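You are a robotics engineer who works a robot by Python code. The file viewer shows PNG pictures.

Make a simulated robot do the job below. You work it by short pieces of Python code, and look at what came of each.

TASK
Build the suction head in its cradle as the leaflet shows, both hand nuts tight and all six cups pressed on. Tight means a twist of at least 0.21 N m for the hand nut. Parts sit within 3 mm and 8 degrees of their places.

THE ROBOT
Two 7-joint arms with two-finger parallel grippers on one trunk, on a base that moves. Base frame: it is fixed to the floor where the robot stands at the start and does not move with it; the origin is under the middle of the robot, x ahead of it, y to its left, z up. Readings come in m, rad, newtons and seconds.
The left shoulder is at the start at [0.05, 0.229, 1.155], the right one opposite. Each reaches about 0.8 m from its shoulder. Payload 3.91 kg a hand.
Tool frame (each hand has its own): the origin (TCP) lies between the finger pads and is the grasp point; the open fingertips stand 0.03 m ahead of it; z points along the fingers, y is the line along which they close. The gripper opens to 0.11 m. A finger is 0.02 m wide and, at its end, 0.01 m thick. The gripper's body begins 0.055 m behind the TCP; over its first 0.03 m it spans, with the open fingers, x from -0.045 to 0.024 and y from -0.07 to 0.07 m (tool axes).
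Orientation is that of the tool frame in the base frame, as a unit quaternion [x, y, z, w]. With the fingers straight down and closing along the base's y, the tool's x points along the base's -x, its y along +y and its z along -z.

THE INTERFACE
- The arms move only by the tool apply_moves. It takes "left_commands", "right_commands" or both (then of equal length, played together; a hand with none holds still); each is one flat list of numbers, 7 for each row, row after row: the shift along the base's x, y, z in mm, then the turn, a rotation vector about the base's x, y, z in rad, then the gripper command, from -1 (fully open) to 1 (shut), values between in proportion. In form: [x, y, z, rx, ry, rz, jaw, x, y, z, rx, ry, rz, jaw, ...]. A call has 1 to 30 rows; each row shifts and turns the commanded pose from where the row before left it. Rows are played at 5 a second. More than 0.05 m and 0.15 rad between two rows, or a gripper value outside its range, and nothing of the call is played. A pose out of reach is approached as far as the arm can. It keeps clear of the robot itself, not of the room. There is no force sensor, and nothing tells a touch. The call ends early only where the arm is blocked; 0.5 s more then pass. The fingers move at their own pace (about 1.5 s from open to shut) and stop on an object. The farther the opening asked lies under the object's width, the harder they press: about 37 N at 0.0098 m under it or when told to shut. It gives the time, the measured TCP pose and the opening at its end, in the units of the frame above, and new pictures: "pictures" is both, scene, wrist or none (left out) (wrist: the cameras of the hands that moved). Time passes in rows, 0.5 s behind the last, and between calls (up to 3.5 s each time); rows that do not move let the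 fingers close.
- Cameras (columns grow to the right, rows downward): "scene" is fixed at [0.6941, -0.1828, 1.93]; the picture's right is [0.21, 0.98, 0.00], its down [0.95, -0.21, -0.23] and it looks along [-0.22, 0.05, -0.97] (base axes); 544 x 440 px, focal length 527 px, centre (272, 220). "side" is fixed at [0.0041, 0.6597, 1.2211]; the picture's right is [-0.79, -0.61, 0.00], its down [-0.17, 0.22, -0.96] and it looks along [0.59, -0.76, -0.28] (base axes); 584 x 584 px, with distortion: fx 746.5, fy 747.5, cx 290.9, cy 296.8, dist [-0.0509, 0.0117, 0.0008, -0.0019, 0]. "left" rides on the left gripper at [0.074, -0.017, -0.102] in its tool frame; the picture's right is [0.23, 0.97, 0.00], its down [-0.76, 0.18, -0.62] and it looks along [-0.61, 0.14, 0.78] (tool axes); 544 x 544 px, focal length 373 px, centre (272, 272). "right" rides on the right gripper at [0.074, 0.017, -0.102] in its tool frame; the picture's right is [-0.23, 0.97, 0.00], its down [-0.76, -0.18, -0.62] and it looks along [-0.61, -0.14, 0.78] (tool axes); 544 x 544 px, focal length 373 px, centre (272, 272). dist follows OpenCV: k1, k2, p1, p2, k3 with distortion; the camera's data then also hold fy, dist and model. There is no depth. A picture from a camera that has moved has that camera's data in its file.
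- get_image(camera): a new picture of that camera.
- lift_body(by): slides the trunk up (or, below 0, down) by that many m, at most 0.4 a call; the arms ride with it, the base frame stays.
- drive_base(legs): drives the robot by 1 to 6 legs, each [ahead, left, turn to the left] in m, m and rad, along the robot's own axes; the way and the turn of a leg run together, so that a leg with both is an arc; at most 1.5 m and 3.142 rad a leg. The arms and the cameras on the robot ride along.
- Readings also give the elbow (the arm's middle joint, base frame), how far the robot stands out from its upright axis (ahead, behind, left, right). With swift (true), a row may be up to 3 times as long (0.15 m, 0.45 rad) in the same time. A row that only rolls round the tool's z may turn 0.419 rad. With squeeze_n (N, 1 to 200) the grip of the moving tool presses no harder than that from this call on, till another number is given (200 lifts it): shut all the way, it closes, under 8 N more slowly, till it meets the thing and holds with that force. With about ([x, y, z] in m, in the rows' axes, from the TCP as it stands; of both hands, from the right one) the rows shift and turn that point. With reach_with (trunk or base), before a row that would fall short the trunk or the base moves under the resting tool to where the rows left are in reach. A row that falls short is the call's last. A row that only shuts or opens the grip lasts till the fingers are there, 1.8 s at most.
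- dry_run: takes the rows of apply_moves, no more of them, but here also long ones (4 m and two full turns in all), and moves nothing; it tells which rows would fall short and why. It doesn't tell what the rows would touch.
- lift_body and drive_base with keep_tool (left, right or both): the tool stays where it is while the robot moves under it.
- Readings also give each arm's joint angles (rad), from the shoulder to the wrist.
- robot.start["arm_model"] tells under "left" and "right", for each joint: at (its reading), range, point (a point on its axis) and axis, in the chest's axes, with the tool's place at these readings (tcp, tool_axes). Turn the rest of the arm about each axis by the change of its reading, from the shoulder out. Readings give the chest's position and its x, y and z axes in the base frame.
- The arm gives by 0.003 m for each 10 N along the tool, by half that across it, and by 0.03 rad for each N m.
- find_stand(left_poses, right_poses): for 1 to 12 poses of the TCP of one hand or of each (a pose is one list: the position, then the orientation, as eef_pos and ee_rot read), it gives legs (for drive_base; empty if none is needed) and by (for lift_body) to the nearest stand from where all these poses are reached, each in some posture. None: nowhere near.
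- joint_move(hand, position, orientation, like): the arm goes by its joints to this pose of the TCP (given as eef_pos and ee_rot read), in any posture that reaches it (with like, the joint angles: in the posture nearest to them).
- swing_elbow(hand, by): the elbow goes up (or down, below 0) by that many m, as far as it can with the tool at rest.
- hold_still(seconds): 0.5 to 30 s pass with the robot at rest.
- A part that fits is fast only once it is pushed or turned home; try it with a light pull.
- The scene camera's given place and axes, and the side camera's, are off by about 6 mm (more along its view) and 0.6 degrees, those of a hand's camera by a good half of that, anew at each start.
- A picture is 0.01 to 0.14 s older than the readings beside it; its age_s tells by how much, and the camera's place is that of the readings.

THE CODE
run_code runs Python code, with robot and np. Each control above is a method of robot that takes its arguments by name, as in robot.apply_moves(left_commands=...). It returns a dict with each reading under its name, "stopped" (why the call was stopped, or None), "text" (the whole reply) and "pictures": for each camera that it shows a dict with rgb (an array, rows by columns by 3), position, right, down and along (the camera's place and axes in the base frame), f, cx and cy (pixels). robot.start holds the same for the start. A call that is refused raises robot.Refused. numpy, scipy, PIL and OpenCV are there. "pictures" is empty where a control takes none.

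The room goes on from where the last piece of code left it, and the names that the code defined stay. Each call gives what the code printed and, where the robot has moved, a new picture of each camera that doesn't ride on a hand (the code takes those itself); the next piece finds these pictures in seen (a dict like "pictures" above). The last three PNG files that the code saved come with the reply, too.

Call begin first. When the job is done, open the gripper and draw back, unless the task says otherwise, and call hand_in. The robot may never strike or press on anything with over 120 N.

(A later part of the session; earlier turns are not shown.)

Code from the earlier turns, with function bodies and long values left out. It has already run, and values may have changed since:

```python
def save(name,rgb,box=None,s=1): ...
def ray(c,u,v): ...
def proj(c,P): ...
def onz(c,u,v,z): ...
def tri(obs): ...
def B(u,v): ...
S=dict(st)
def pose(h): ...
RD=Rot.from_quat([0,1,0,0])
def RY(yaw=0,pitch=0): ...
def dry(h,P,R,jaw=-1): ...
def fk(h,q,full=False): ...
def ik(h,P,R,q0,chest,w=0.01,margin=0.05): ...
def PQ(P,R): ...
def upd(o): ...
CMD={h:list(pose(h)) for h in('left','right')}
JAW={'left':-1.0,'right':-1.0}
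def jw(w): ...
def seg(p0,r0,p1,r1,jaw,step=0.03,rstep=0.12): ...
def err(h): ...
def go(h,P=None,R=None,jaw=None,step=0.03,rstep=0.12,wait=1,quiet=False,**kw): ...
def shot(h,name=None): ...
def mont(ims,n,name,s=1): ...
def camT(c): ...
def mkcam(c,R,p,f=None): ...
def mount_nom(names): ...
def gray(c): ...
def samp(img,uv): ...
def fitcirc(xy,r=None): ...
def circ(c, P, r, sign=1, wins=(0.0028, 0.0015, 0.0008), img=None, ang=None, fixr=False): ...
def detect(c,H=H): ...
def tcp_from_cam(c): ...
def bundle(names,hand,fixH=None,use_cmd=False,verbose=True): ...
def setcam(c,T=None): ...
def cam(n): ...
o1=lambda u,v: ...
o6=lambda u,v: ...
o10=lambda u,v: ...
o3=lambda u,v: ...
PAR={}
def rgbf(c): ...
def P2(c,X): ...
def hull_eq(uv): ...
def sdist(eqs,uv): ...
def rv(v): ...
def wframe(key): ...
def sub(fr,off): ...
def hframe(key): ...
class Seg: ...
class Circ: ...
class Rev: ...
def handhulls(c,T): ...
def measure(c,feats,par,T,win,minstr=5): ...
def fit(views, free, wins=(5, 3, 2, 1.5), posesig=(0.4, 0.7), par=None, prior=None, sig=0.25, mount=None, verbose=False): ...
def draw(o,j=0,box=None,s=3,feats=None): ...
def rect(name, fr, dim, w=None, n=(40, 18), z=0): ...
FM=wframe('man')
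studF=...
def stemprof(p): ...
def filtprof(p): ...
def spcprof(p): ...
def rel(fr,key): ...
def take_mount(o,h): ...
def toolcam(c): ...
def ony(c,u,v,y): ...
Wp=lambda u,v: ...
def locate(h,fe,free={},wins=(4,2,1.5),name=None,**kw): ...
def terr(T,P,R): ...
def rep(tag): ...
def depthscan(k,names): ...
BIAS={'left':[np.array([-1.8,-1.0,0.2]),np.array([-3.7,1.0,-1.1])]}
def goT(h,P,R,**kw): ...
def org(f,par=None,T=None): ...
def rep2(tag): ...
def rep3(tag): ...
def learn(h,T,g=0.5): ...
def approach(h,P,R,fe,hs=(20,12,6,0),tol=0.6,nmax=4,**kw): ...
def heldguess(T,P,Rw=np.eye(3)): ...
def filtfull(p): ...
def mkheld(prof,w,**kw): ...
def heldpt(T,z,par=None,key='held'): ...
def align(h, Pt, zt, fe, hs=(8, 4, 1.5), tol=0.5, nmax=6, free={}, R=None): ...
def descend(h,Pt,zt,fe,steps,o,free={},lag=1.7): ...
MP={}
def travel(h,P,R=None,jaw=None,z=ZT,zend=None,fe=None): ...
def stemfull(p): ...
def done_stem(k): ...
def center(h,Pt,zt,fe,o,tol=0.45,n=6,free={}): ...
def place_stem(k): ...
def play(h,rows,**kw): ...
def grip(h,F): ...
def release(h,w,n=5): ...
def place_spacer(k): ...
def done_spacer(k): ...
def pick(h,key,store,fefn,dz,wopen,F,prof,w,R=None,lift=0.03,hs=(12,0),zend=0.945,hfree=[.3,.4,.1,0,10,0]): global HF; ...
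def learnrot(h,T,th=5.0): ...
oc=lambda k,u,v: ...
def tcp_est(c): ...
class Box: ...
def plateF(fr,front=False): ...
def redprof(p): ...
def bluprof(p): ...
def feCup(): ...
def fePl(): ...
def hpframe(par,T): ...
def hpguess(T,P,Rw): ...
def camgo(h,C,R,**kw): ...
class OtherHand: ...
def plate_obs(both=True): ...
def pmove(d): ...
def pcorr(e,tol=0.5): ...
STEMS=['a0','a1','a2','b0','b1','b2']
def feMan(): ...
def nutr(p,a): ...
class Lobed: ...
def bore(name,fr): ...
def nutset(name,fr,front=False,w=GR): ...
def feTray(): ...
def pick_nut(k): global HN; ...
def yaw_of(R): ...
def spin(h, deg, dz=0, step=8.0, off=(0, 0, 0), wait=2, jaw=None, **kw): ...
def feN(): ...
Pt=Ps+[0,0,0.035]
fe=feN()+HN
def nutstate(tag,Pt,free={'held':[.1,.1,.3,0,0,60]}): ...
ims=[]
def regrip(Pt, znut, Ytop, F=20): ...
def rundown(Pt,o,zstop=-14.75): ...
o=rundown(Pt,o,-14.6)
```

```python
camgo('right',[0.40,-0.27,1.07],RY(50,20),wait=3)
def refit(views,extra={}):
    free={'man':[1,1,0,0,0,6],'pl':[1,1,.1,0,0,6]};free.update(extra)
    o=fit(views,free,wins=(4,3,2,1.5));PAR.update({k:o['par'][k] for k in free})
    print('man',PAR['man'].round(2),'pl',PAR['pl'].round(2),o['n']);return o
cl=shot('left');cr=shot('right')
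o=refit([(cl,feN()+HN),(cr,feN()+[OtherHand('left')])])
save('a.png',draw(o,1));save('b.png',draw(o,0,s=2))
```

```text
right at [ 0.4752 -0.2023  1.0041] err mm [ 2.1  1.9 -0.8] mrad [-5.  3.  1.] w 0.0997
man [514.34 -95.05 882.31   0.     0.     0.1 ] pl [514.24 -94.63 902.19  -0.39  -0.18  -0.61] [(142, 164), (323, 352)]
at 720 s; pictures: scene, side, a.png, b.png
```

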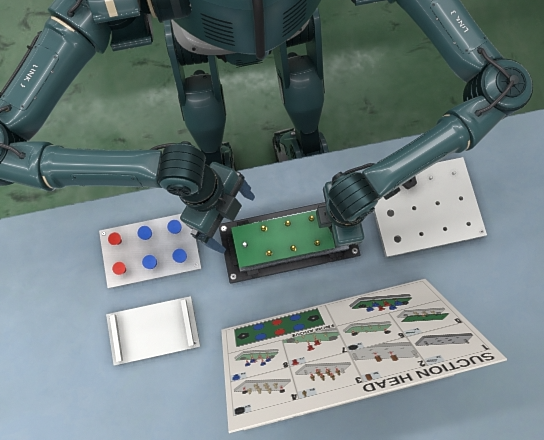

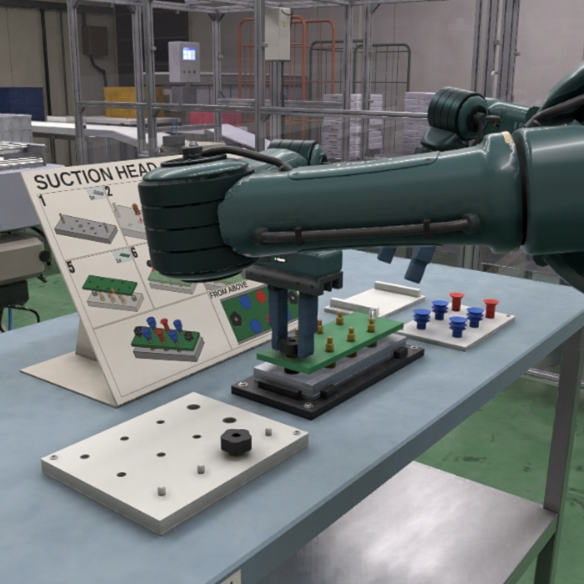

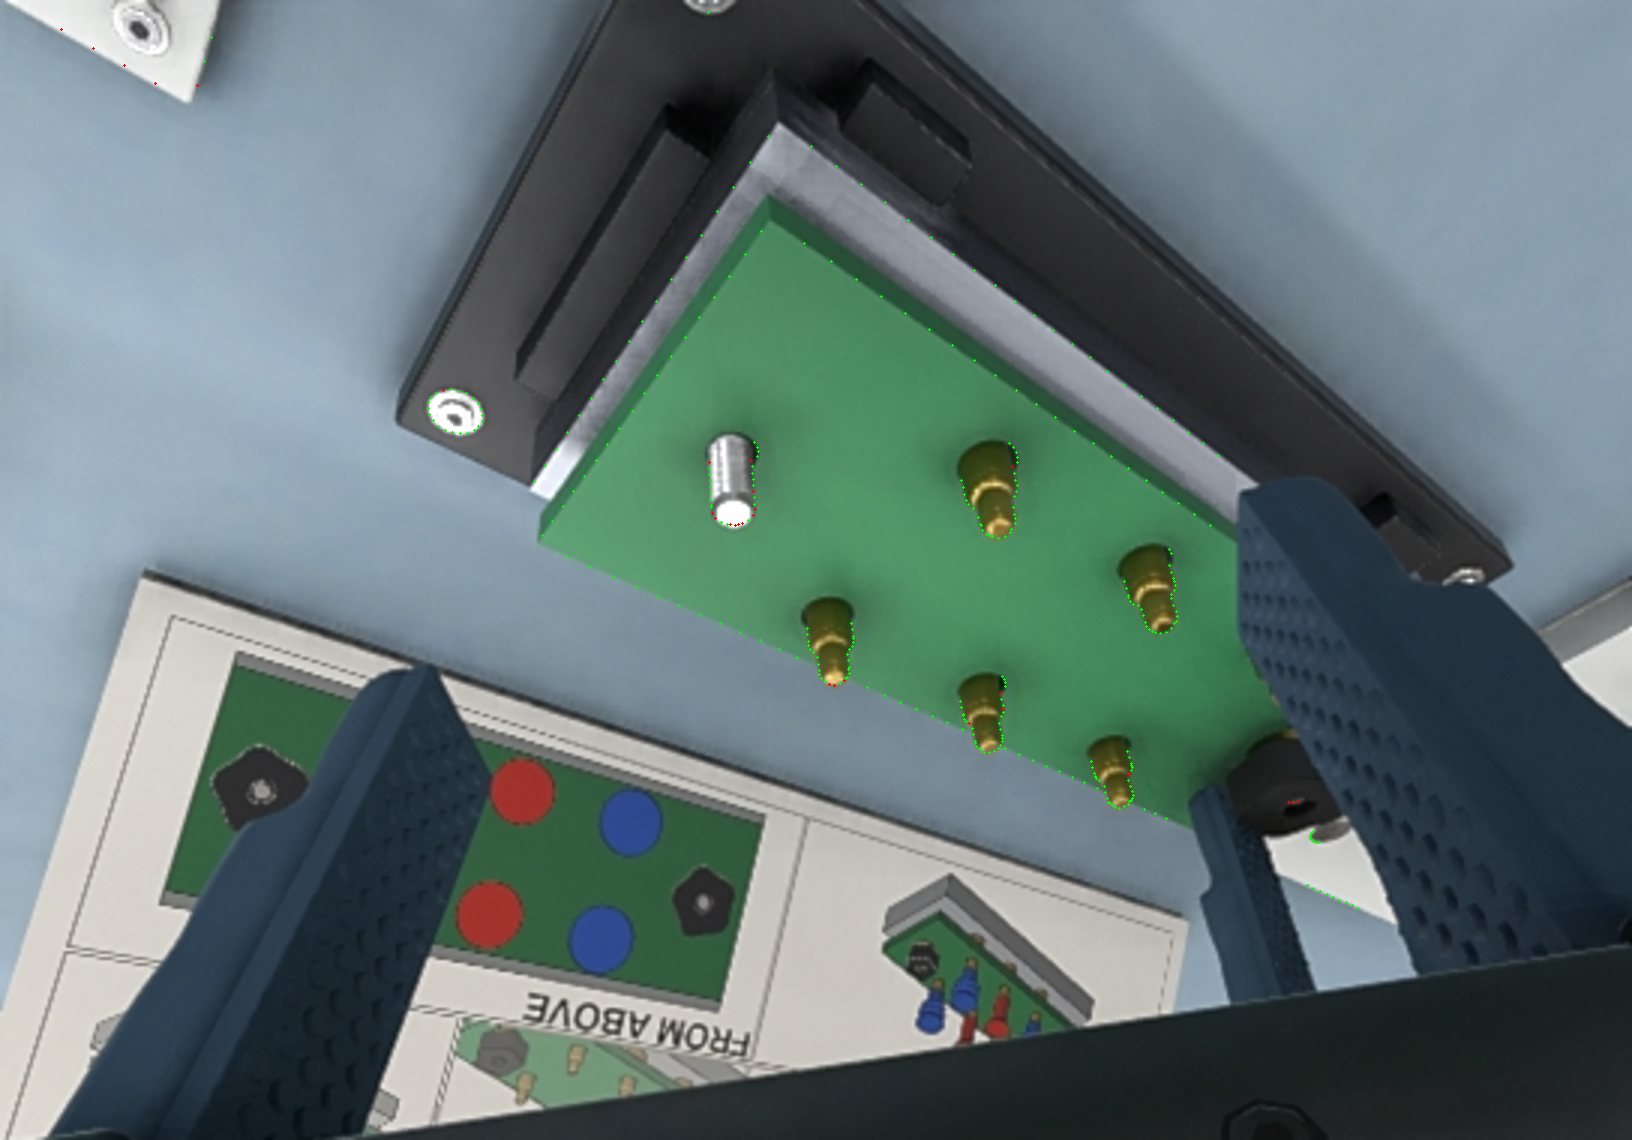

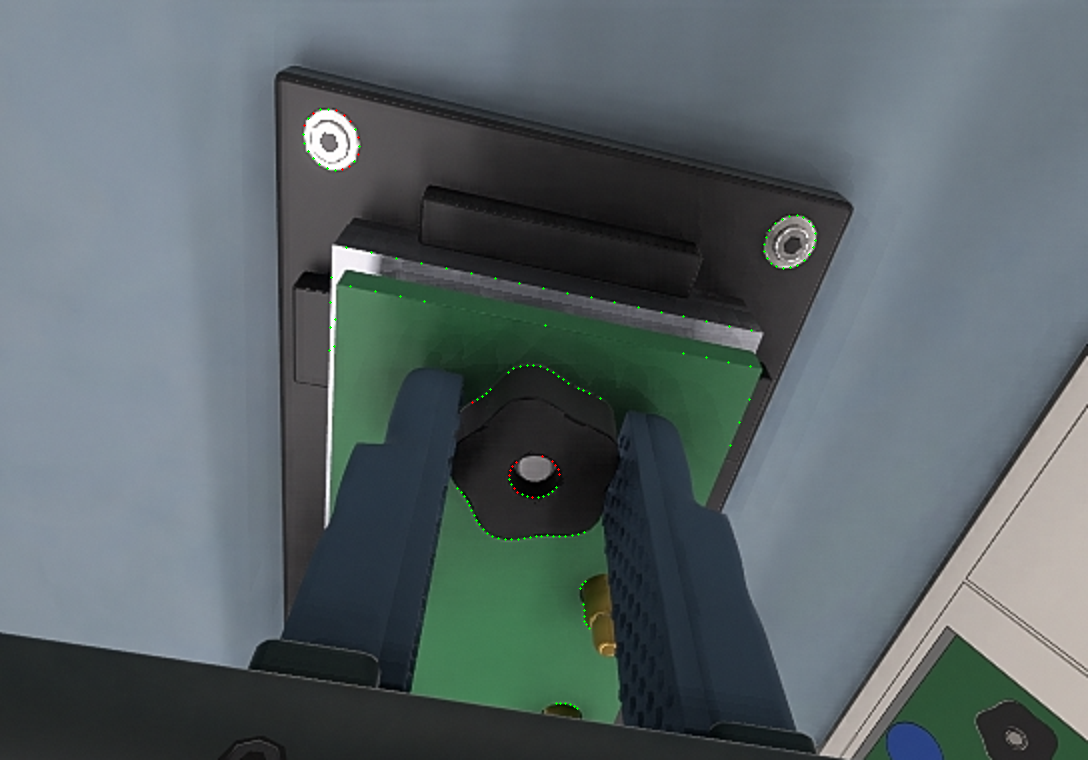

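```python
PAR['plr']=np.array([-0.1,0.42,19.88,0,0,-0.6]);FPL=rel(FM,'plr');PW=plateF(FPL,False)
for f in PW:
    f.ign=tuple(getattr(f,'ign',()))+('manbox',)
    if f.name.startswith('ph'): f.wt=0.3
MANF=[.6,.6,0,0,0,4]
def nutstate(tag,k,hfree=[.1,.1,.3,0,0,60]):
    fe=feN()+HN
    o=locate('left',fe,{'held':hfree,'man':MANF});T=o['T'][0];PAR['man']=o['par']['man'];Pt=org(studF[k])+[0,0,0.035]
    e=(heldpt(T,0,o['par'])-Pt)*1000;r=(T[1]*CMD['left'][1].inv()).as_rotvec()*1000
    o['ny']=yaw_of(T[1])+np.degrees(o['par']['held'][5]/1000)
    print(tag,'yaw %.2f'%yaw_of(T[1]),'nutyaw %.1f'%o['ny'],'nut',e.round(2),'pos lag',((T[0]-CMD['left'][0])*1000-BIAS['left'][0]).round(1),'rot lag',r.round(1),'held',o['par']['held'][[2,5]].round(2),'man',PAR['man'][[0,1,5]].round(2),o['n'][0],'w',S['left_gripper_width'])
    o['e']=e;o['rl']=r[2];return o
fe=feN()+HN;studF['L'].use=False
o=locate('left',fe);yw=PAR['held'][5];PAR['held']=heldguess(o['T'][0],org(studF['L'])+[0,0,0.0201],(CMD['left'][1]*RD.inv()).as_matrix());PAR['held'][5]=yw
o=nutstate('now','L',[.05,.05,.6,0,0,60]);PAR['held']=o['par']['held']
play('left',[[0,0.5,-2.0,0,0,0,1]]+[[0]*6+[1]]*3,squeeze_n=30)
o=nutstate('push','L');h0=o['par']['held'][5]
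for i in range(14):
    spin('left',-8,dz=-0.028,step=3,off=PAR['held'][:3]);o=nutstate(i,'L');PAR['held'][[2,5]]=o['par']['held'][[2,5]]
    if o['rl']>9 or PAR['held'][5]-h0>40: break
```

```text
now yaw -91.44 nutyaw -109.2 nut [ -0.    -0.02 -14.75] pos lag [-0.1  0.7  0.8] rot lag [-2.1 -0.8  1.1] held [ -34.34 -309.95] man [514.43 -95.05   0.5 ] (135, 168) w 0.0299
push yaw -91.44 nutyaw -109.2 nut [  0.02  -0.03 -14.79] pos lag [-0.1  0.2  2.8] rot lag [-2.1 -0.9  1.1] held [ -34.36 -310.52] man [514.45 -95.06   0.65] (131, 166) w 0.0297
0 yaw -99.32 nutyaw -117.0 nut [  0.03  -0.08 -14.83] pos lag [-0.1  0.1  2.8] rot lag [-1.   0.1  3.1] held [ -34.35 -309.31] man [514.33 -95.06   0.11] (125, 152) w 0.0297
1 yaw -107.70 nutyaw -125.5 nut [ -0.07  -0.11 -15.  ] pos lag [-0.1  0.2  2.7] rot lag [-2.8 -0.8 -3.5] held [ -34.35 -310.28] man [514.37 -94.96  -0.37] (136, 170) w 0.0297
2 yaw -115.51 nutyaw -133.2 nut [ -0.02  -0.12 -15.07] pos lag [-0.1  0.   2.6] rot lag [ 1.  -1.7 -0.1] held [ -34.34 -309.47] man [514.44 -95.01  -0.02] (175, 203) w 0.0297
3 yaw -123.41 nutyaw -141.2 nut [ -0.    -0.05 -14.95] pos lag [-0.1  0.2  2.7] rot lag [-0.6 -1.5  1.6] held [ -34.34 -310.61] man [514.4  -94.95   0.09] (172, 211) w 0.0297
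4 yaw -131.47 nutyaw -149.3 nut [ -0.03  -0.1  -15.05] pos lag [-0.1  0.1  2.7] rot lag [ 0.3 -0.4  0.6] held [ -34.35 -310.9 ] man [514.41 -94.96  -0.19] (241, 269) w 0.0297
5 yaw -139.49 nutyaw -157.3 nut [ -0.09  -0.1  -15.11] pos lag [-0.2  0.2  2.7] rot lag [-1.  -1.3  0.1] held [ -34.35 -311.08] man [514.43 -94.88  -0.03] (282, 324) w 0.0297
6 yaw -147.62 nutyaw -165.5 nut [ -0.04  -0.04 -15.12] pos lag [-0.1  0.2  2.7] rot lag [-1.1 -0.5 -2. ] held [ -34.36 -312.01] man [514.39 -94.96  -0.4 ] (301, 348) w 0.0297
7 yaw -155.37 nutyaw -173.2 nut [ -0.03  -0.05 -15.14] pos lag [-0.2  0.3  2.7] rot lag [-1.2 -1.4  2.3] held [ -34.36 -311.95] man [514.36 -94.91   0.17] (274, 318) w 0.0297
8 yaw -163.63 nutyaw -181.4 nut [ -0.01   0.05 -15.09] pos lag [-0.2  0.3  2.8] rot lag [-1.5 -1.  -2.1] held [ -34.35 -310.62] man [514.29 -94.98   0.33] (260, 306) w 0.0297
9 yaw -171.48 nutyaw -189.3 nut [  0.02   0.01 -15.06] pos lag [-0.1  0.2  2.8] rot lag [-0.4 -0.1  0.3] held [ -34.35 -311.57] man [514.39 -94.98   0.75] (298, 340) w 0.0297
10 yaw -179.40 nutyaw -197.2 nut [ -0.01   0.05 -15.08] pos lag [-0.2  0.2  2.8] rot lag [-0.8 -1.1  1.9] held [ -34.34 -310.89] man [514.3  -95.01   0.37] (289, 339) w 0.0297
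11 yaw 172.44 nutyaw 154.6 nut [  0.07   0.   -15.09] pos lag [-0.1  0.2  2.8] rot lag [-0.1 -0.2 -0.9] held [ -34.34 -310.94] man [514.49 -95.     2.76] (256, 304) w 0.0297
12 yaw 164.50 nutyaw 146.7 nut [  0.05   0.03 -15.13] pos lag [-0.3  0.3  2.8] rot lag [-1.1 -0.2  0.1] held [ -34.35 -310.57] man [514.15 -94.94   1.04] (247, 320) w 0.0297
13 yaw 156.51 nutyaw 138.8 nut [  0.06   0.05 -15.16] pos lag [-0.2  0.4  2.8] rot lag [-1.3  1.2  0.3] held [ -34.36 -310.  ] man [514.21 -94.89   0.91] (230, 318) w 0.0297
at 736 s; pictures: scene, side
```

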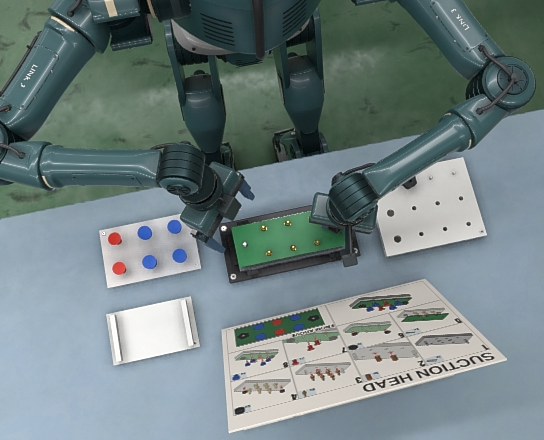

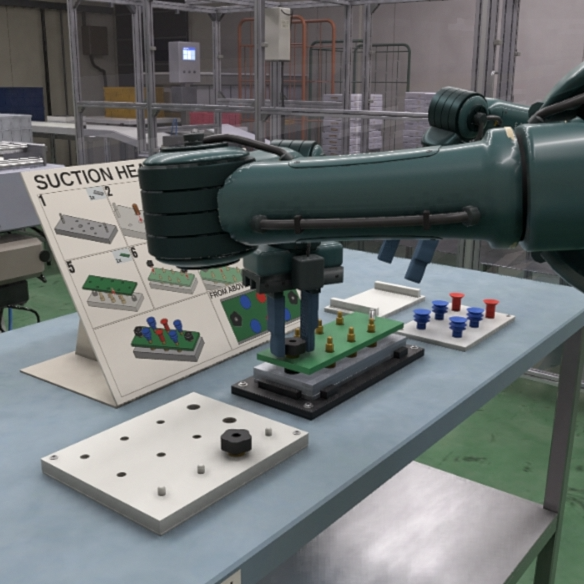

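```python
for i in range(20):
    spin('left',-6,dz=-0.01,step=2,off=PAR['held'][:3]);o=nutstate(i,'L');PAR['held'][[2,5]]=o['par']['held'][[2,5]]
    if o['rl']>8 or PAR['held'][5]-h0>40: break
save('a.png',draw(o,s=2))
```

```text
0 yaw 150.72 nutyaw 133.0 nut [  0.05   0.06 -15.14] pos lag [-0.2  0.3  2.9] rot lag [-0.6  0.5  3.8] held [ -34.36 -309.  ] man [514.11 -95.    -0.55] (220, 308) w 0.0297
1 yaw 144.48 nutyaw 126.6 nut [ -0.03   0.05 -15.25] pos lag [-0.3  0.3  2.8] rot lag [-1.2 -1.  -0.3] held [ -34.36 -312.1 ] man [514.16 -94.94  -0.14] (248, 321) w 0.0297
2 yaw 138.74 nutyaw 120.9 nut [  0.02   0.05 -15.24] pos lag [-0.2  0.3  2.8] rot lag [-2.4 -1.9  4.2] held [ -34.37 -310.54] man [514.42 -95.04   1.23] (243, 314) w 0.0297
3 yaw 132.72 nutyaw 115.1 nut [  0.01   0.08 -15.33] pos lag [-0.2  0.4  2.7] rot lag [-3.1 -3.3  3.8] held [ -34.35 -307.58] man [514.31 -95.    -0.51] (202, 267) w 0.0297
4 yaw 126.75 nutyaw 109.0 nut [ -0.06   0.21 -15.29] pos lag [-0.3  0.4  2.8] rot lag [-3.3 -4.   4.4] held [ -34.37 -310.46] man [514.06 -95.09  -3.22] (191, 265) w 0.0297
5 yaw 120.42 nutyaw 102.8 nut [ -0.08   0.12 -15.46] pos lag [-0.4  0.7  2.6] rot lag [-5.5 -4.7 -1.4] held [ -34.34 -308.24] man [513.92 -94.8   -4.21] (199, 280) w 0.0297
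6 yaw 114.72 nutyaw 97.1 nut [ -0.     0.16 -15.71] pos lag [-0.6  0.6  2.3] rot lag [-3.2 -4.6  3.9] held [ -34.34 -307.3 ] man [513.61 -94.84  -4.4 ] (192, 272) w 0.0297
7 yaw 108.71 nutyaw 91.4 nut [ -0.28   0.28 -15.54] pos lag [-0.6  0.7  2.5] rot lag [-5.2 -7.9  3.7] held [ -34.34 -302.33] man [513.65 -94.95  -8.27] (161, 242) w 0.0297
8 yaw 102.84 nutyaw 86.2 nut [  0.04   0.16 -15.02] pos lag [-0.2  0.3  3. ] rot lag [-6.7 -4.4  6. ] held [ -34.3  -291.04] man [513.52 -95.3   -9.2 ] (136, 219) w 0.0297
9 yaw 96.66 nutyaw 80.9 nut [  1.01   0.71 -15.44] pos lag [-0.1  0.8  2.6] rot lag [-6.7 -1.8  2.9] held [ -34.3  -275.66] man [512.72 -95.32  -6.99] (116, 176) w 0.0297
10 yaw 90.65 nutyaw 75.1 nut [  0.19   0.85 -16.15] pos lag [-0.5  1.2  1.9] rot lag [ 0.  -1.6  2.6] held [ -34.32 -271.84] man [513.44 -94.9   -3.57] (133, 183) w 0.0297
11 yaw 84.58 nutyaw 69.1 nut [  0.71   0.71 -15.33] pos lag [-0.2  0.6  2.8] rot lag [-2.7  0.1  1.4] held [ -34.33 -269.37] man [513.32 -95.43  -2.08] (116, 161) w 0.0296
at 750 s; pictures: scene, side, a.png
```

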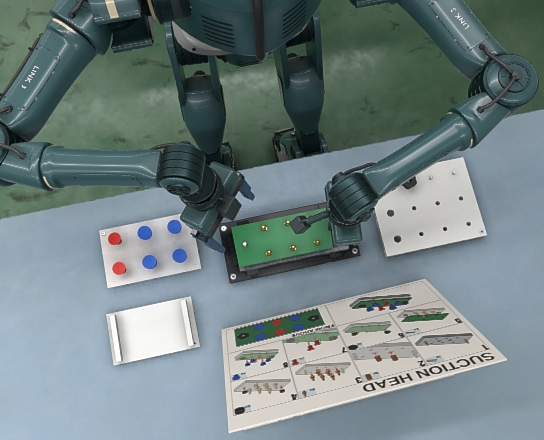

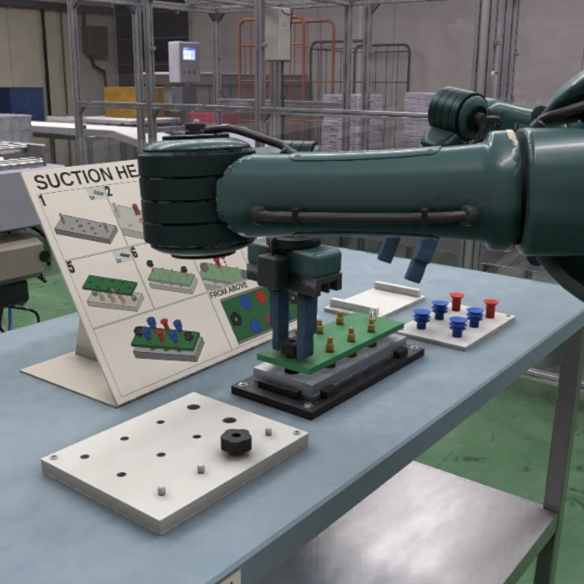

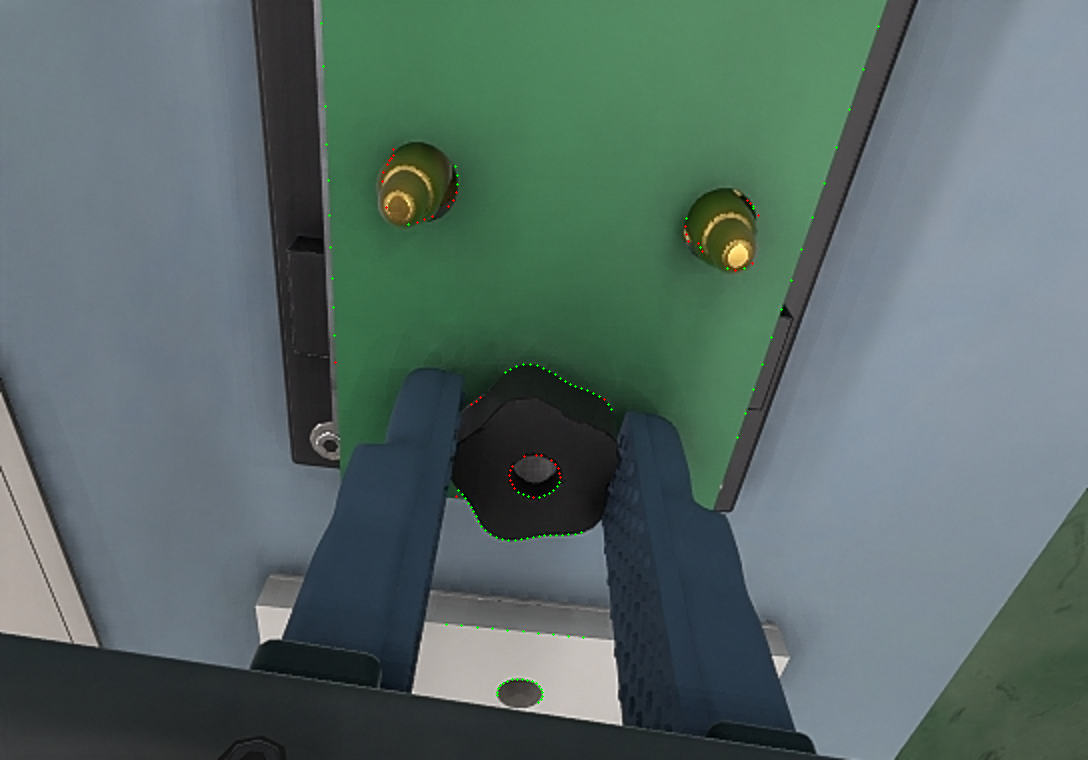

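```python
def refit(views,extra={}):
    free={'man':[1,1,0,0,0,8],'plr':[.6,.6,.05,0,0,8]};free.update({'m'+k:[.5,.5,0,0,0,0] for k in STEMS if k in MP});free.update(extra)
    o=fit(views,free,wins=(5,4,3,2,1.5));PAR.update({k:o['par'][k] for k in free})
    print('man',PAR['man'].round(2),'plr',PAR['plr'].round(2),[PAR['m'+k][:2].round(1).tolist() for k in STEMS],o['n']);return o
cl=shot('left');cr=shot('right')
o=refit([(cl,feN()+HN),(cr,feN()+[OtherHand('left')])],{'held':[.1,.1,.3,0,0,60]})
i1=draw(o,1,s=1.5);q1=S['left_joint angles'];T1=o['T'][0];print('lag',terr(T1,*CMD['left']),q1,PAR['held'],PAR['man'])
release('left',0.042,6)
cl2=shot('left');cr2=shot('right')
o=refit([(cl2,feN()+HN[:1]),(cr2,feN()+[OtherHand('left')])],{'held':[1,1,3,0,0,60]})
T2=o['T'][0];print('lag',terr(T2,*CMD['left']),S['left_joint angles'],'spring',terr(T2,*T1))
mont([i1,draw(o,1,s=1.5),draw(o,0,s=1.5)],2,'a.png')
```

```text
man [514.12 -94.96 882.31   0.     0.    -0.31] plr [-0.76  0.43 19.86  0.    0.    0.04] [[-25.0, -48.3], [-24.9, 0.2], [-25.2, 46.9], [25.1, -47.4], [25.2, -0.3], [24.9, 47.5]] [(152, 186), (364, 385)]
lag (array([-2.2334,  0.6872,  7.6894]), array([-2.5605,  0.1896,  1.5621])) [1.508, 0.501, -1.587, 1.714, -1.632, 1.531, -0.447] [  -0.1527    0.2033  -34.3264   -0.9937    2.0216 -269.756 ] [514.1181 -94.9626 882.3089   0.       0.      -0.3129]
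opened 0.0414
man [514.09 -94.94 882.31   0.     0.    -0.3 ] plr [-0.75  0.43 19.85  0.    0.    0.17] [[-25.0, -48.3], [-24.9, 0.2], [-24.7, 46.6], [25.2, -47.3], [25.1, -0.5], [24.9, 47.5]] [(170, 192), (367, 386)]
lag (array([-2.2695,  0.758 ,  6.6462]), array([-2.1039, -0.4616, -0.1925])) [1.506, 0.501, -1.588, 1.716, -1.634, 1.529, -0.449] spring (array([-0.036 ,  0.0708, -1.0432]), array([ 0.4569, -0.6531, -1.7537]))
at 751 s; pictures: scene, side, a.png
```

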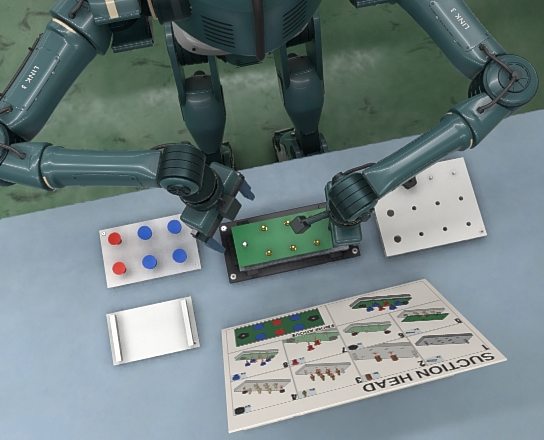

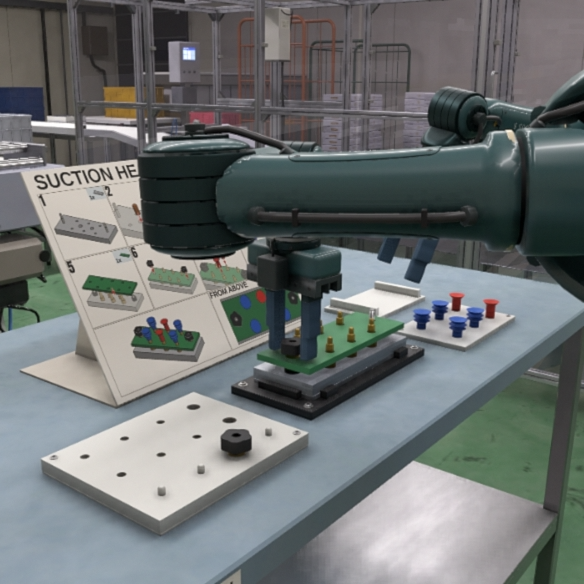

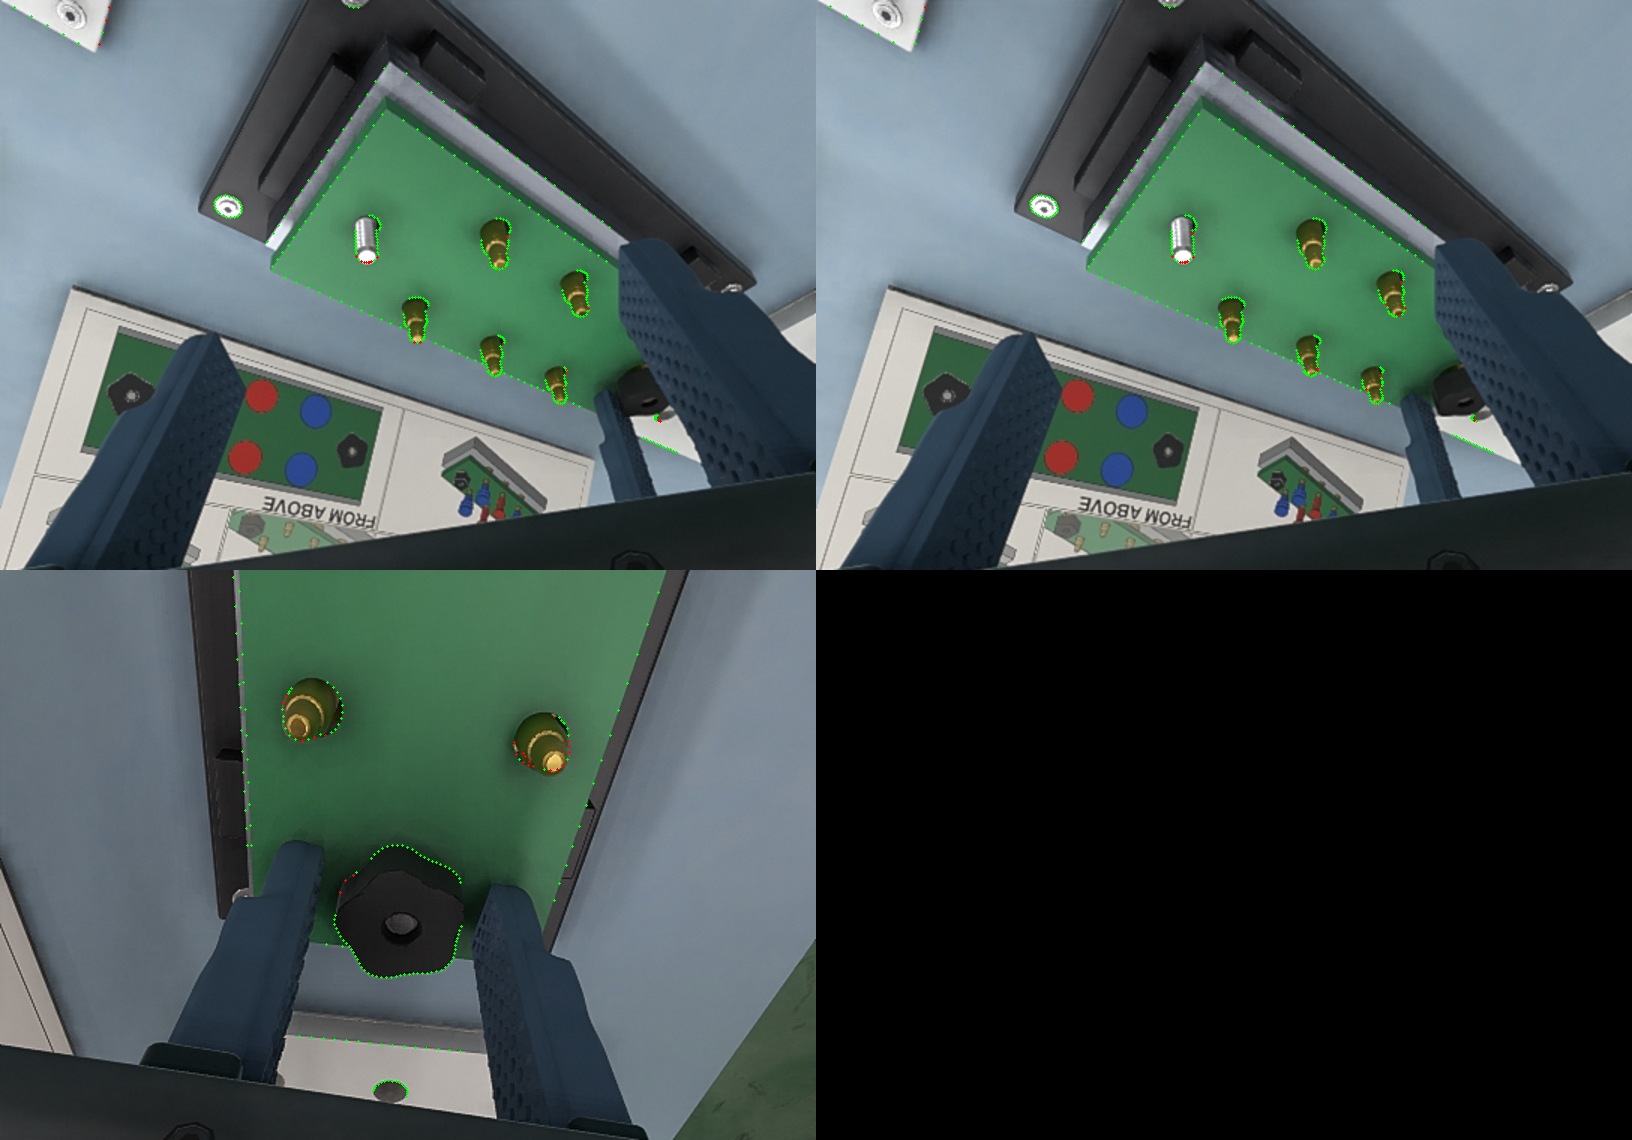

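```python
PAR['plr'][3:5]=0
def nutstate(tag,k,hfree=[.1,.1,.3,0,0,60]):
    fe=feN()+HN
    o=locate('left',fe,{'held':hfree,'man':[.3,.3,0,0,0,2],'plr':[.2,.2,0,0,0,2]});T=o['T'][0];Pt=org(studF[k],o['par'])+[0,0,0.035]
    e=(heldpt(T,0,o['par'])-Pt)*1000;r=(T[1]*CMD['left'][1].inv()).as_rotvec()*1000
    o['ny']=yaw_of(T[1])+np.degrees(o['par']['held'][5]/1000)
    print(tag,'yaw %.2f'%yaw_of(T[1]),'nutyaw %.1f'%o['ny'],'nut',e.round(2),'pos lag',((T[0]-CMD['left'][0])*1000-BIAS['left'][0]).round(1),'rot lag',r.round(1),'held',o['par']['held'][[2,5]].round(2),'man',o['par']['man'][[0,1,5]].round(2),o['par']['plr'][[0,1,5]].round(2),o['n'][0],'w',S['left_gripper_width'])
    o['e']=e;o['rl']=r[2];return o
def regrip(k,znut,d=None,F=20,push=0):
    Pt=org(studF[k])+[0,0,0.035]
    if JAW['left']>0.9: release('left',0.042,4)
    o=locate('left',feN());learn('left',o['T'][0],0.8)
    b=BIAS['left'][0];go('left',Pt+[0,0,(znut+33.1)*1e-3]-b*1e-3,wait=0,quiet=True)
    if d is None: d=np.degrees(2.80-S['left_joint angles'][6]);d=36*np.floor((d+1)/36)
    spin('left',d,step=8,wait=2)
    PAR['held'][5]=((PAR['held'][5]/1000-np.radians(d)+np.pi/5)%(2*np.pi/5)-np.pi/5)*1000
    R=RY(yaw_of(CMD['left'][1]))
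    o=locate('left',feN(),{'man':[.5,.5,0,0,0,1]});PAR['man']=o['par']['man'];learnrot('left',o['T'][0],4.5);learn('left',o['T'][0],0.5)
    Pt=org(studF[k])+[0,0,0.035]
    P=Pt+[0,0,(znut+33.1)*1e-3]-(R*RD.inv()).apply([0,0.0002,0])
    for i in range(4):
        goT('left',P,R,wait=2,quiet=True);o=locate('left',feN());e=terr(o['T'][0],P,R)[0]
        if np.abs(e[:2]).max()<0.6 and abs(e[2])<0.9: break
        learn('left',o['T'][0],0.5)
    grip('left',F)
    if push: play('left',[[0,0,-push,0,0,0,1]]+[[0]*6+[1]]*2)
    o=locate('left',feN(),{'man':[.5,.5,0,0,0,1]});PAR['man']=o['par']['man'];Pt=org(studF[k])+[0,0,0.035]
    yw=PAR['held'][5];PAR['held']=heldguess(o['T'][0],Pt+[0,0,znut*1e-3],(R*RD.inv()).as_matrix());PAR['held'][5]=yw
    o=nutstate(' regrip',k,[.05,.05,.4,0,0,80]);PAR['held']=o['par']['held'];return o
o=regrip('L',-15.3,d=177.5,F=20,push=1);h0=PAR['held'][5]
for i in range(12):
    spin('left',-6,dz=-0.0,step=2,off=PAR['held'][:3]);o=nutstate(i,'L',[.1,.1,.3,0,0,150]);PAR['held'][[2,5]]=o['par']['held'][[2,5]]
    if o['rl']>12 or PAR['held'][5]-h0>120: break
save('a.png',draw(o,s=2))
```

```text
width 0.0296
 regrip yaw -98.12 nutyaw -74.8 nut [ -0.     0.   -15.09] pos lag [-0.1  0.5  0.9] rot lag [-0.2 -2.2 -2. ] held [-32.82 407.51] man [514.16 -95.02  -0.34] [-0.74  0.48  0.22] (122, 148) w 0.0296
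0 yaw -104.06 nutyaw -74.8 nut [  0.16  -0.27 -15.44] pos lag [-0.   0.2  0.6] rot lag [-0.2 -1.2 -0.9] held [-32.83 510.08] man [514.   -95.09  -0.49] [-0.48  0.36 -2.03] (130, 165) w 0.0294
1 yaw -109.69 nutyaw -75.0 nut [ -0.06  -0.51 -15.7 ] pos lag [-0.2  0.   0.4] rot lag [-1.5 -2.5  5.5] held [-32.87 605.22] man [514.1  -95.06  -0.52] [-0.7   0.47  0.09] (138, 183) w 0.0292
at 762 s; pictures: scene, side, a.png
```

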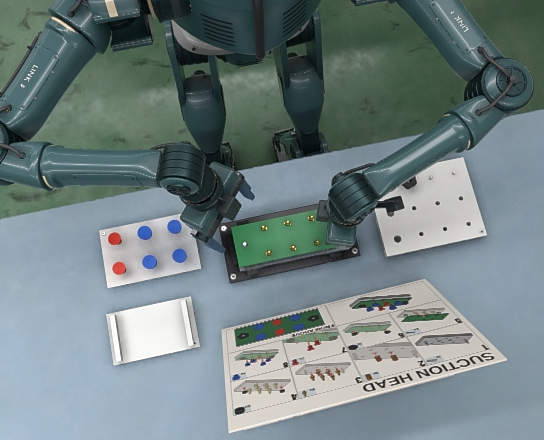

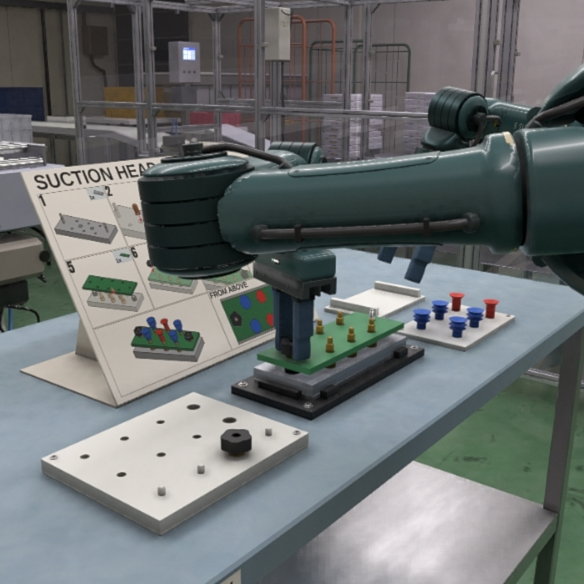

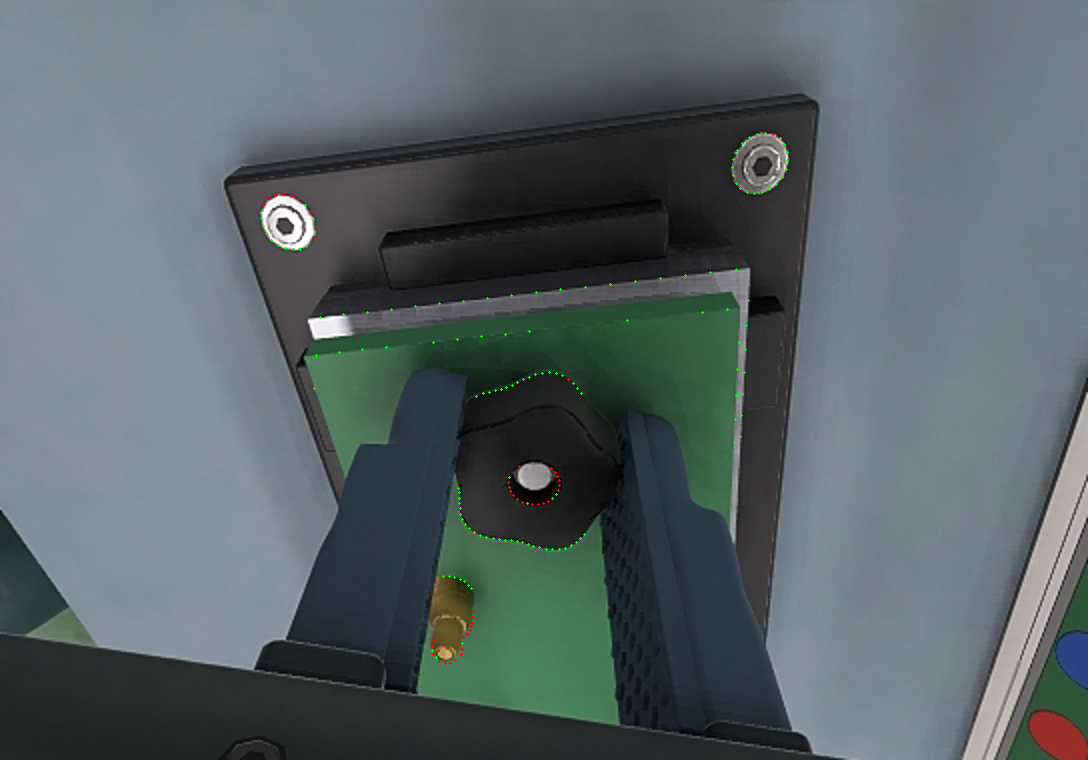

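```python
def springback(w=0.042):
    fe=feN()+[Rev('nb',sub(FM,(0,90,20)),[(17,0),(17,19)],use=False),Rev('nb2',sub(FM,(0,-90,20)),[(17,0),(17,19)],use=False)]
    c1=shot('left');q1=np.array(S['left_joint angles']);release('left',w,6);c2=shot('left');q2=np.array(S['left_joint angles'])
    c1['w']=c2['w']=0.036
    o=fit([(c1,fe),(c2,fe)],{'man':[.3,.3,0,0,0,2],'plr':[.2,.2,0,0,0,2]},wins=(3,2,1.5),posesig=(1,3))
    e=terr(o['T'][0],*o['T'][1]);print('loaded minus free: mm',e[0].round(2),'mrad',e[1].round(2),'joints',((q1-q2)*1000).round(0),'-> %.2f Nm'%(e[1][2]/30));return e
springback()
def zlag():
    o=locate('left',feN());return (o['T'][0][0][2]-CMD['left'][0][2])*1000,(o['T'][0][0][2]-PAR['man'][2]*1e-3)*1000-29.5-19.9
go('left',CMD['left'][0]+[0,0,0.007],wait=2,quiet=True);print('free',zlag())
grip('left',10);print('gripped',zlag())
for i in range(9):
    go('left',CMD['left'][0]+[0,0,-0.001],wait=2,quiet=True);a,b=zlag();print(i,'lag %.2f tip above plate %.2f'%(a,b))
    if b<3: break
springback()
```

```text
opened 0.0419
loaded minus free: mm [-0.52 -0.03  0.96] mrad [ 1.34 -5.37  9.58] joints [0. 0. 2. 0. 0. 2. 9.] -> 0.32 Nm
free (np.float64(6.809841709701447), np.float64(9.700072046032517))
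width 0.0292
gripped (np.float64(6.7443418747318296), np.float64(9.634572211062896))
0 lag 7.74 tip above plate 9.63
1 lag 8.74 tip above plate 9.63
2 lag 9.73 tip above plate 9.62
3 lag 9.33 tip above plate 8.22
4 lag 9.75 tip above plate 7.64
5 lag 10.17 tip above plate 7.06
6 lag 9.69 tip above plate 5.58
7 lag 9.26 tip above plate 4.15
8 lag 9.74 tip above plate 3.63
opened 0.0422
loaded minus free: mm [ 0.12 -0.21  3.66] mrad [-1.39  1.38  0.13] joints [ 5.  0.  5. -1.  5.  5. -3.] -> 0.00 Nm
at 775 s; pictures: scene, side
```

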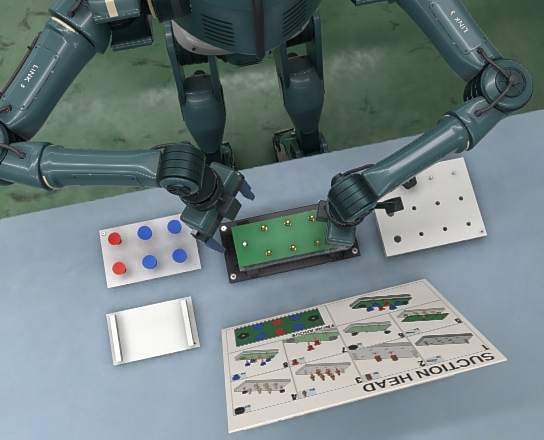

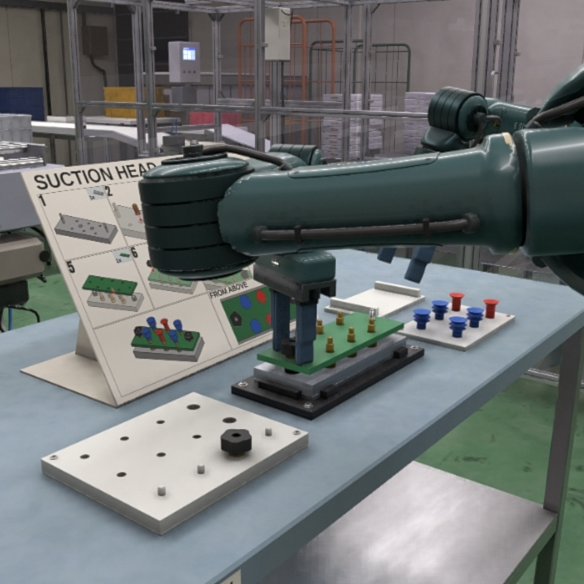

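```python
def tighten(k,n=10,step=6,nslip=3):
    last=None;cnt=0
    for i in range(n):
        if S['left_joint angles'][6]<-2.85: print('joint end');break
        PAR['held'][5]+=0 if cnt==0 else np.radians(step)*900
        spin('left',-step,step=2,off=[0,0.2,0]);o=nutstate(i,k,[.15,.1,.3,0,0,150]);PAR['held'][[2,5]]=o['par']['held'][[2,5]]
        if last is not None and ((last-o['ny']+180)%360-180)<0.15*step: cnt+=1
        else: cnt=0
        last=o['ny']
        if cnt>=nslip: break
    return o
o=regrip('L',-15.3,d=-36,F=27,push=1)
o=tighten('L',12)
e=springback()
```

```text
width 0.0286
 regrip yaw -146.10 nutyaw -147.2 nut [  0.08   0.01 -15.09] pos lag [-0.  -0.1  1.2] rot lag [ 3.5  2.6 -1.8] held [-33.14 -18.91] man [514.48 -94.99   0.24] [-0.43  0.52  2.62] (268, 337) w 0.0286
0 yaw -151.70 nutyaw -152.7 nut [ -0.03  -0.04 -15.12] pos lag [-0.1 -0.2  1.3] rot lag [5.5 1.6 5.2] held [-33.21 -18.06] man [514.34 -95.07  -1.6 ] [-0.68  0.49  0.41] (285, 318) w 0.0286
1 yaw -157.69 nutyaw -158.7 nut [  0.     0.04 -15.08] pos lag [-0.2 -0.1  1.3] rot lag [5.4 0.5 5.5] held [-33.23 -16.93] man [514.28 -95.06  -1.  ] [-0.72  0.46  0.2 ] (261, 302) w 0.0286
2 yaw -163.61 nutyaw -164.5 nut [  0.06   0.02 -15.11] pos lag [-0.1 -0.2  1.3] rot lag [ 7.1 -0.5  6.8] held [-33.21 -14.67] man [514.36 -95.08  -0.06] [-0.75  0.48 -0.34] (258, 289) w 0.0286
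3 yaw -169.50 nutyaw -170.1 nut [  0.08   0.05 -15.1 ] pos lag [-0.2 -0.3  1.3] rot lag [ 7.5 -3.1  8.8] held [-33.18 -10.33] man [514.3  -95.14  -0.61] [-0.73  0.57 -0.22] (284, 319) w 0.0286
4 yaw -175.70 nutyaw -175.4 nut [  0.16   0.01 -14.99] pos lag [-0.2 -0.   1.2] rot lag [ 1.8 -4.7  5.3] held [-32.98   6.08] man [514.27 -95.06  -0.55] [-0.69  0.51  0.49] (288, 335) w 0.0286
5 yaw 178.51 nutyaw 179.1 nut [  0.29  -0.06 -14.81] pos lag [-0.  -0.   1.2] rot lag [-0.1 -3.3  9. ] held [-32.85  10.26] man [514.2  -95.04  -0.62] [-0.76  0.48 -0.27] (270, 308) w 0.0286
6 yaw 172.48 nutyaw 173.6 nut [  0.26  -0.11 -14.7 ] pos lag [-0.1 -0.2  1.3] rot lag [ 0.2 -1.6  8.4] held [-32.81  19.  ] man [514.24 -95.15  -0.03] [-0.81  0.45 -0.6 ] (256, 292) w 0.0286
7 yaw 166.71 nutyaw 168.0 nut [  0.31  -0.08 -14.8 ] pos lag [-0.  -0.2  1.2] rot lag [ 0.3 -0.8 12.4] held [-32.83  22.86] man [514.3  -95.19   0.95] [-0.74  0.54 -1.15] (257, 297) w 0.0286
8 yaw 160.79 nutyaw 162.0 nut [  0.23  -0.11 -14.83] pos lag [-0.1 -0.1  1.2] rot lag [-0.7 -1.8 13.8] held [-32.84  20.68] man [514.19 -95.11  -0.27] [-0.77  0.5  -0.94] (247, 293) w 0.0286
9 yaw 154.76 nutyaw 156.2 nut [  0.27  -0.09 -14.83] pos lag [ 0.  -0.1  1.2] rot lag [-1.8 -0.5 13.3] held [-32.83  25.9 ] man [514.24 -95.13   0.12] [-0.74  0.57 -0.41] (237, 282) w 0.0287
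10 yaw 148.86 nutyaw 151.0 nut [  0.25  -0.19 -14.84] pos lag [ 0.  -0.   1.2] rot lag [-2.9 -0.5 15. ] held [-32.83  37.93] man [514.27 -94.98  -0.07] [-0.84  0.46 -0.75] (225, 284) w 0.0287
11 yaw 142.77 nutyaw 145.3 nut [  0.25  -0.23 -14.76] pos lag [-0.  -0.2  1.3] rot lag [-2.  -0.2 13.5] held [-32.81  43.59] man [514.22 -95.12   0.04] [-0.82  0.46 -0.74] (250, 296) w 0.0287
opened 0.0413
loaded minus free: mm [ 0.02 -0.31  0.3 ] mrad [-0.23  0.19 13.25] joints [ 0.  0.  2. -2.  0.  0. 12.] -> 0.44 Nm
at 795 s; pictures: scene, side
```

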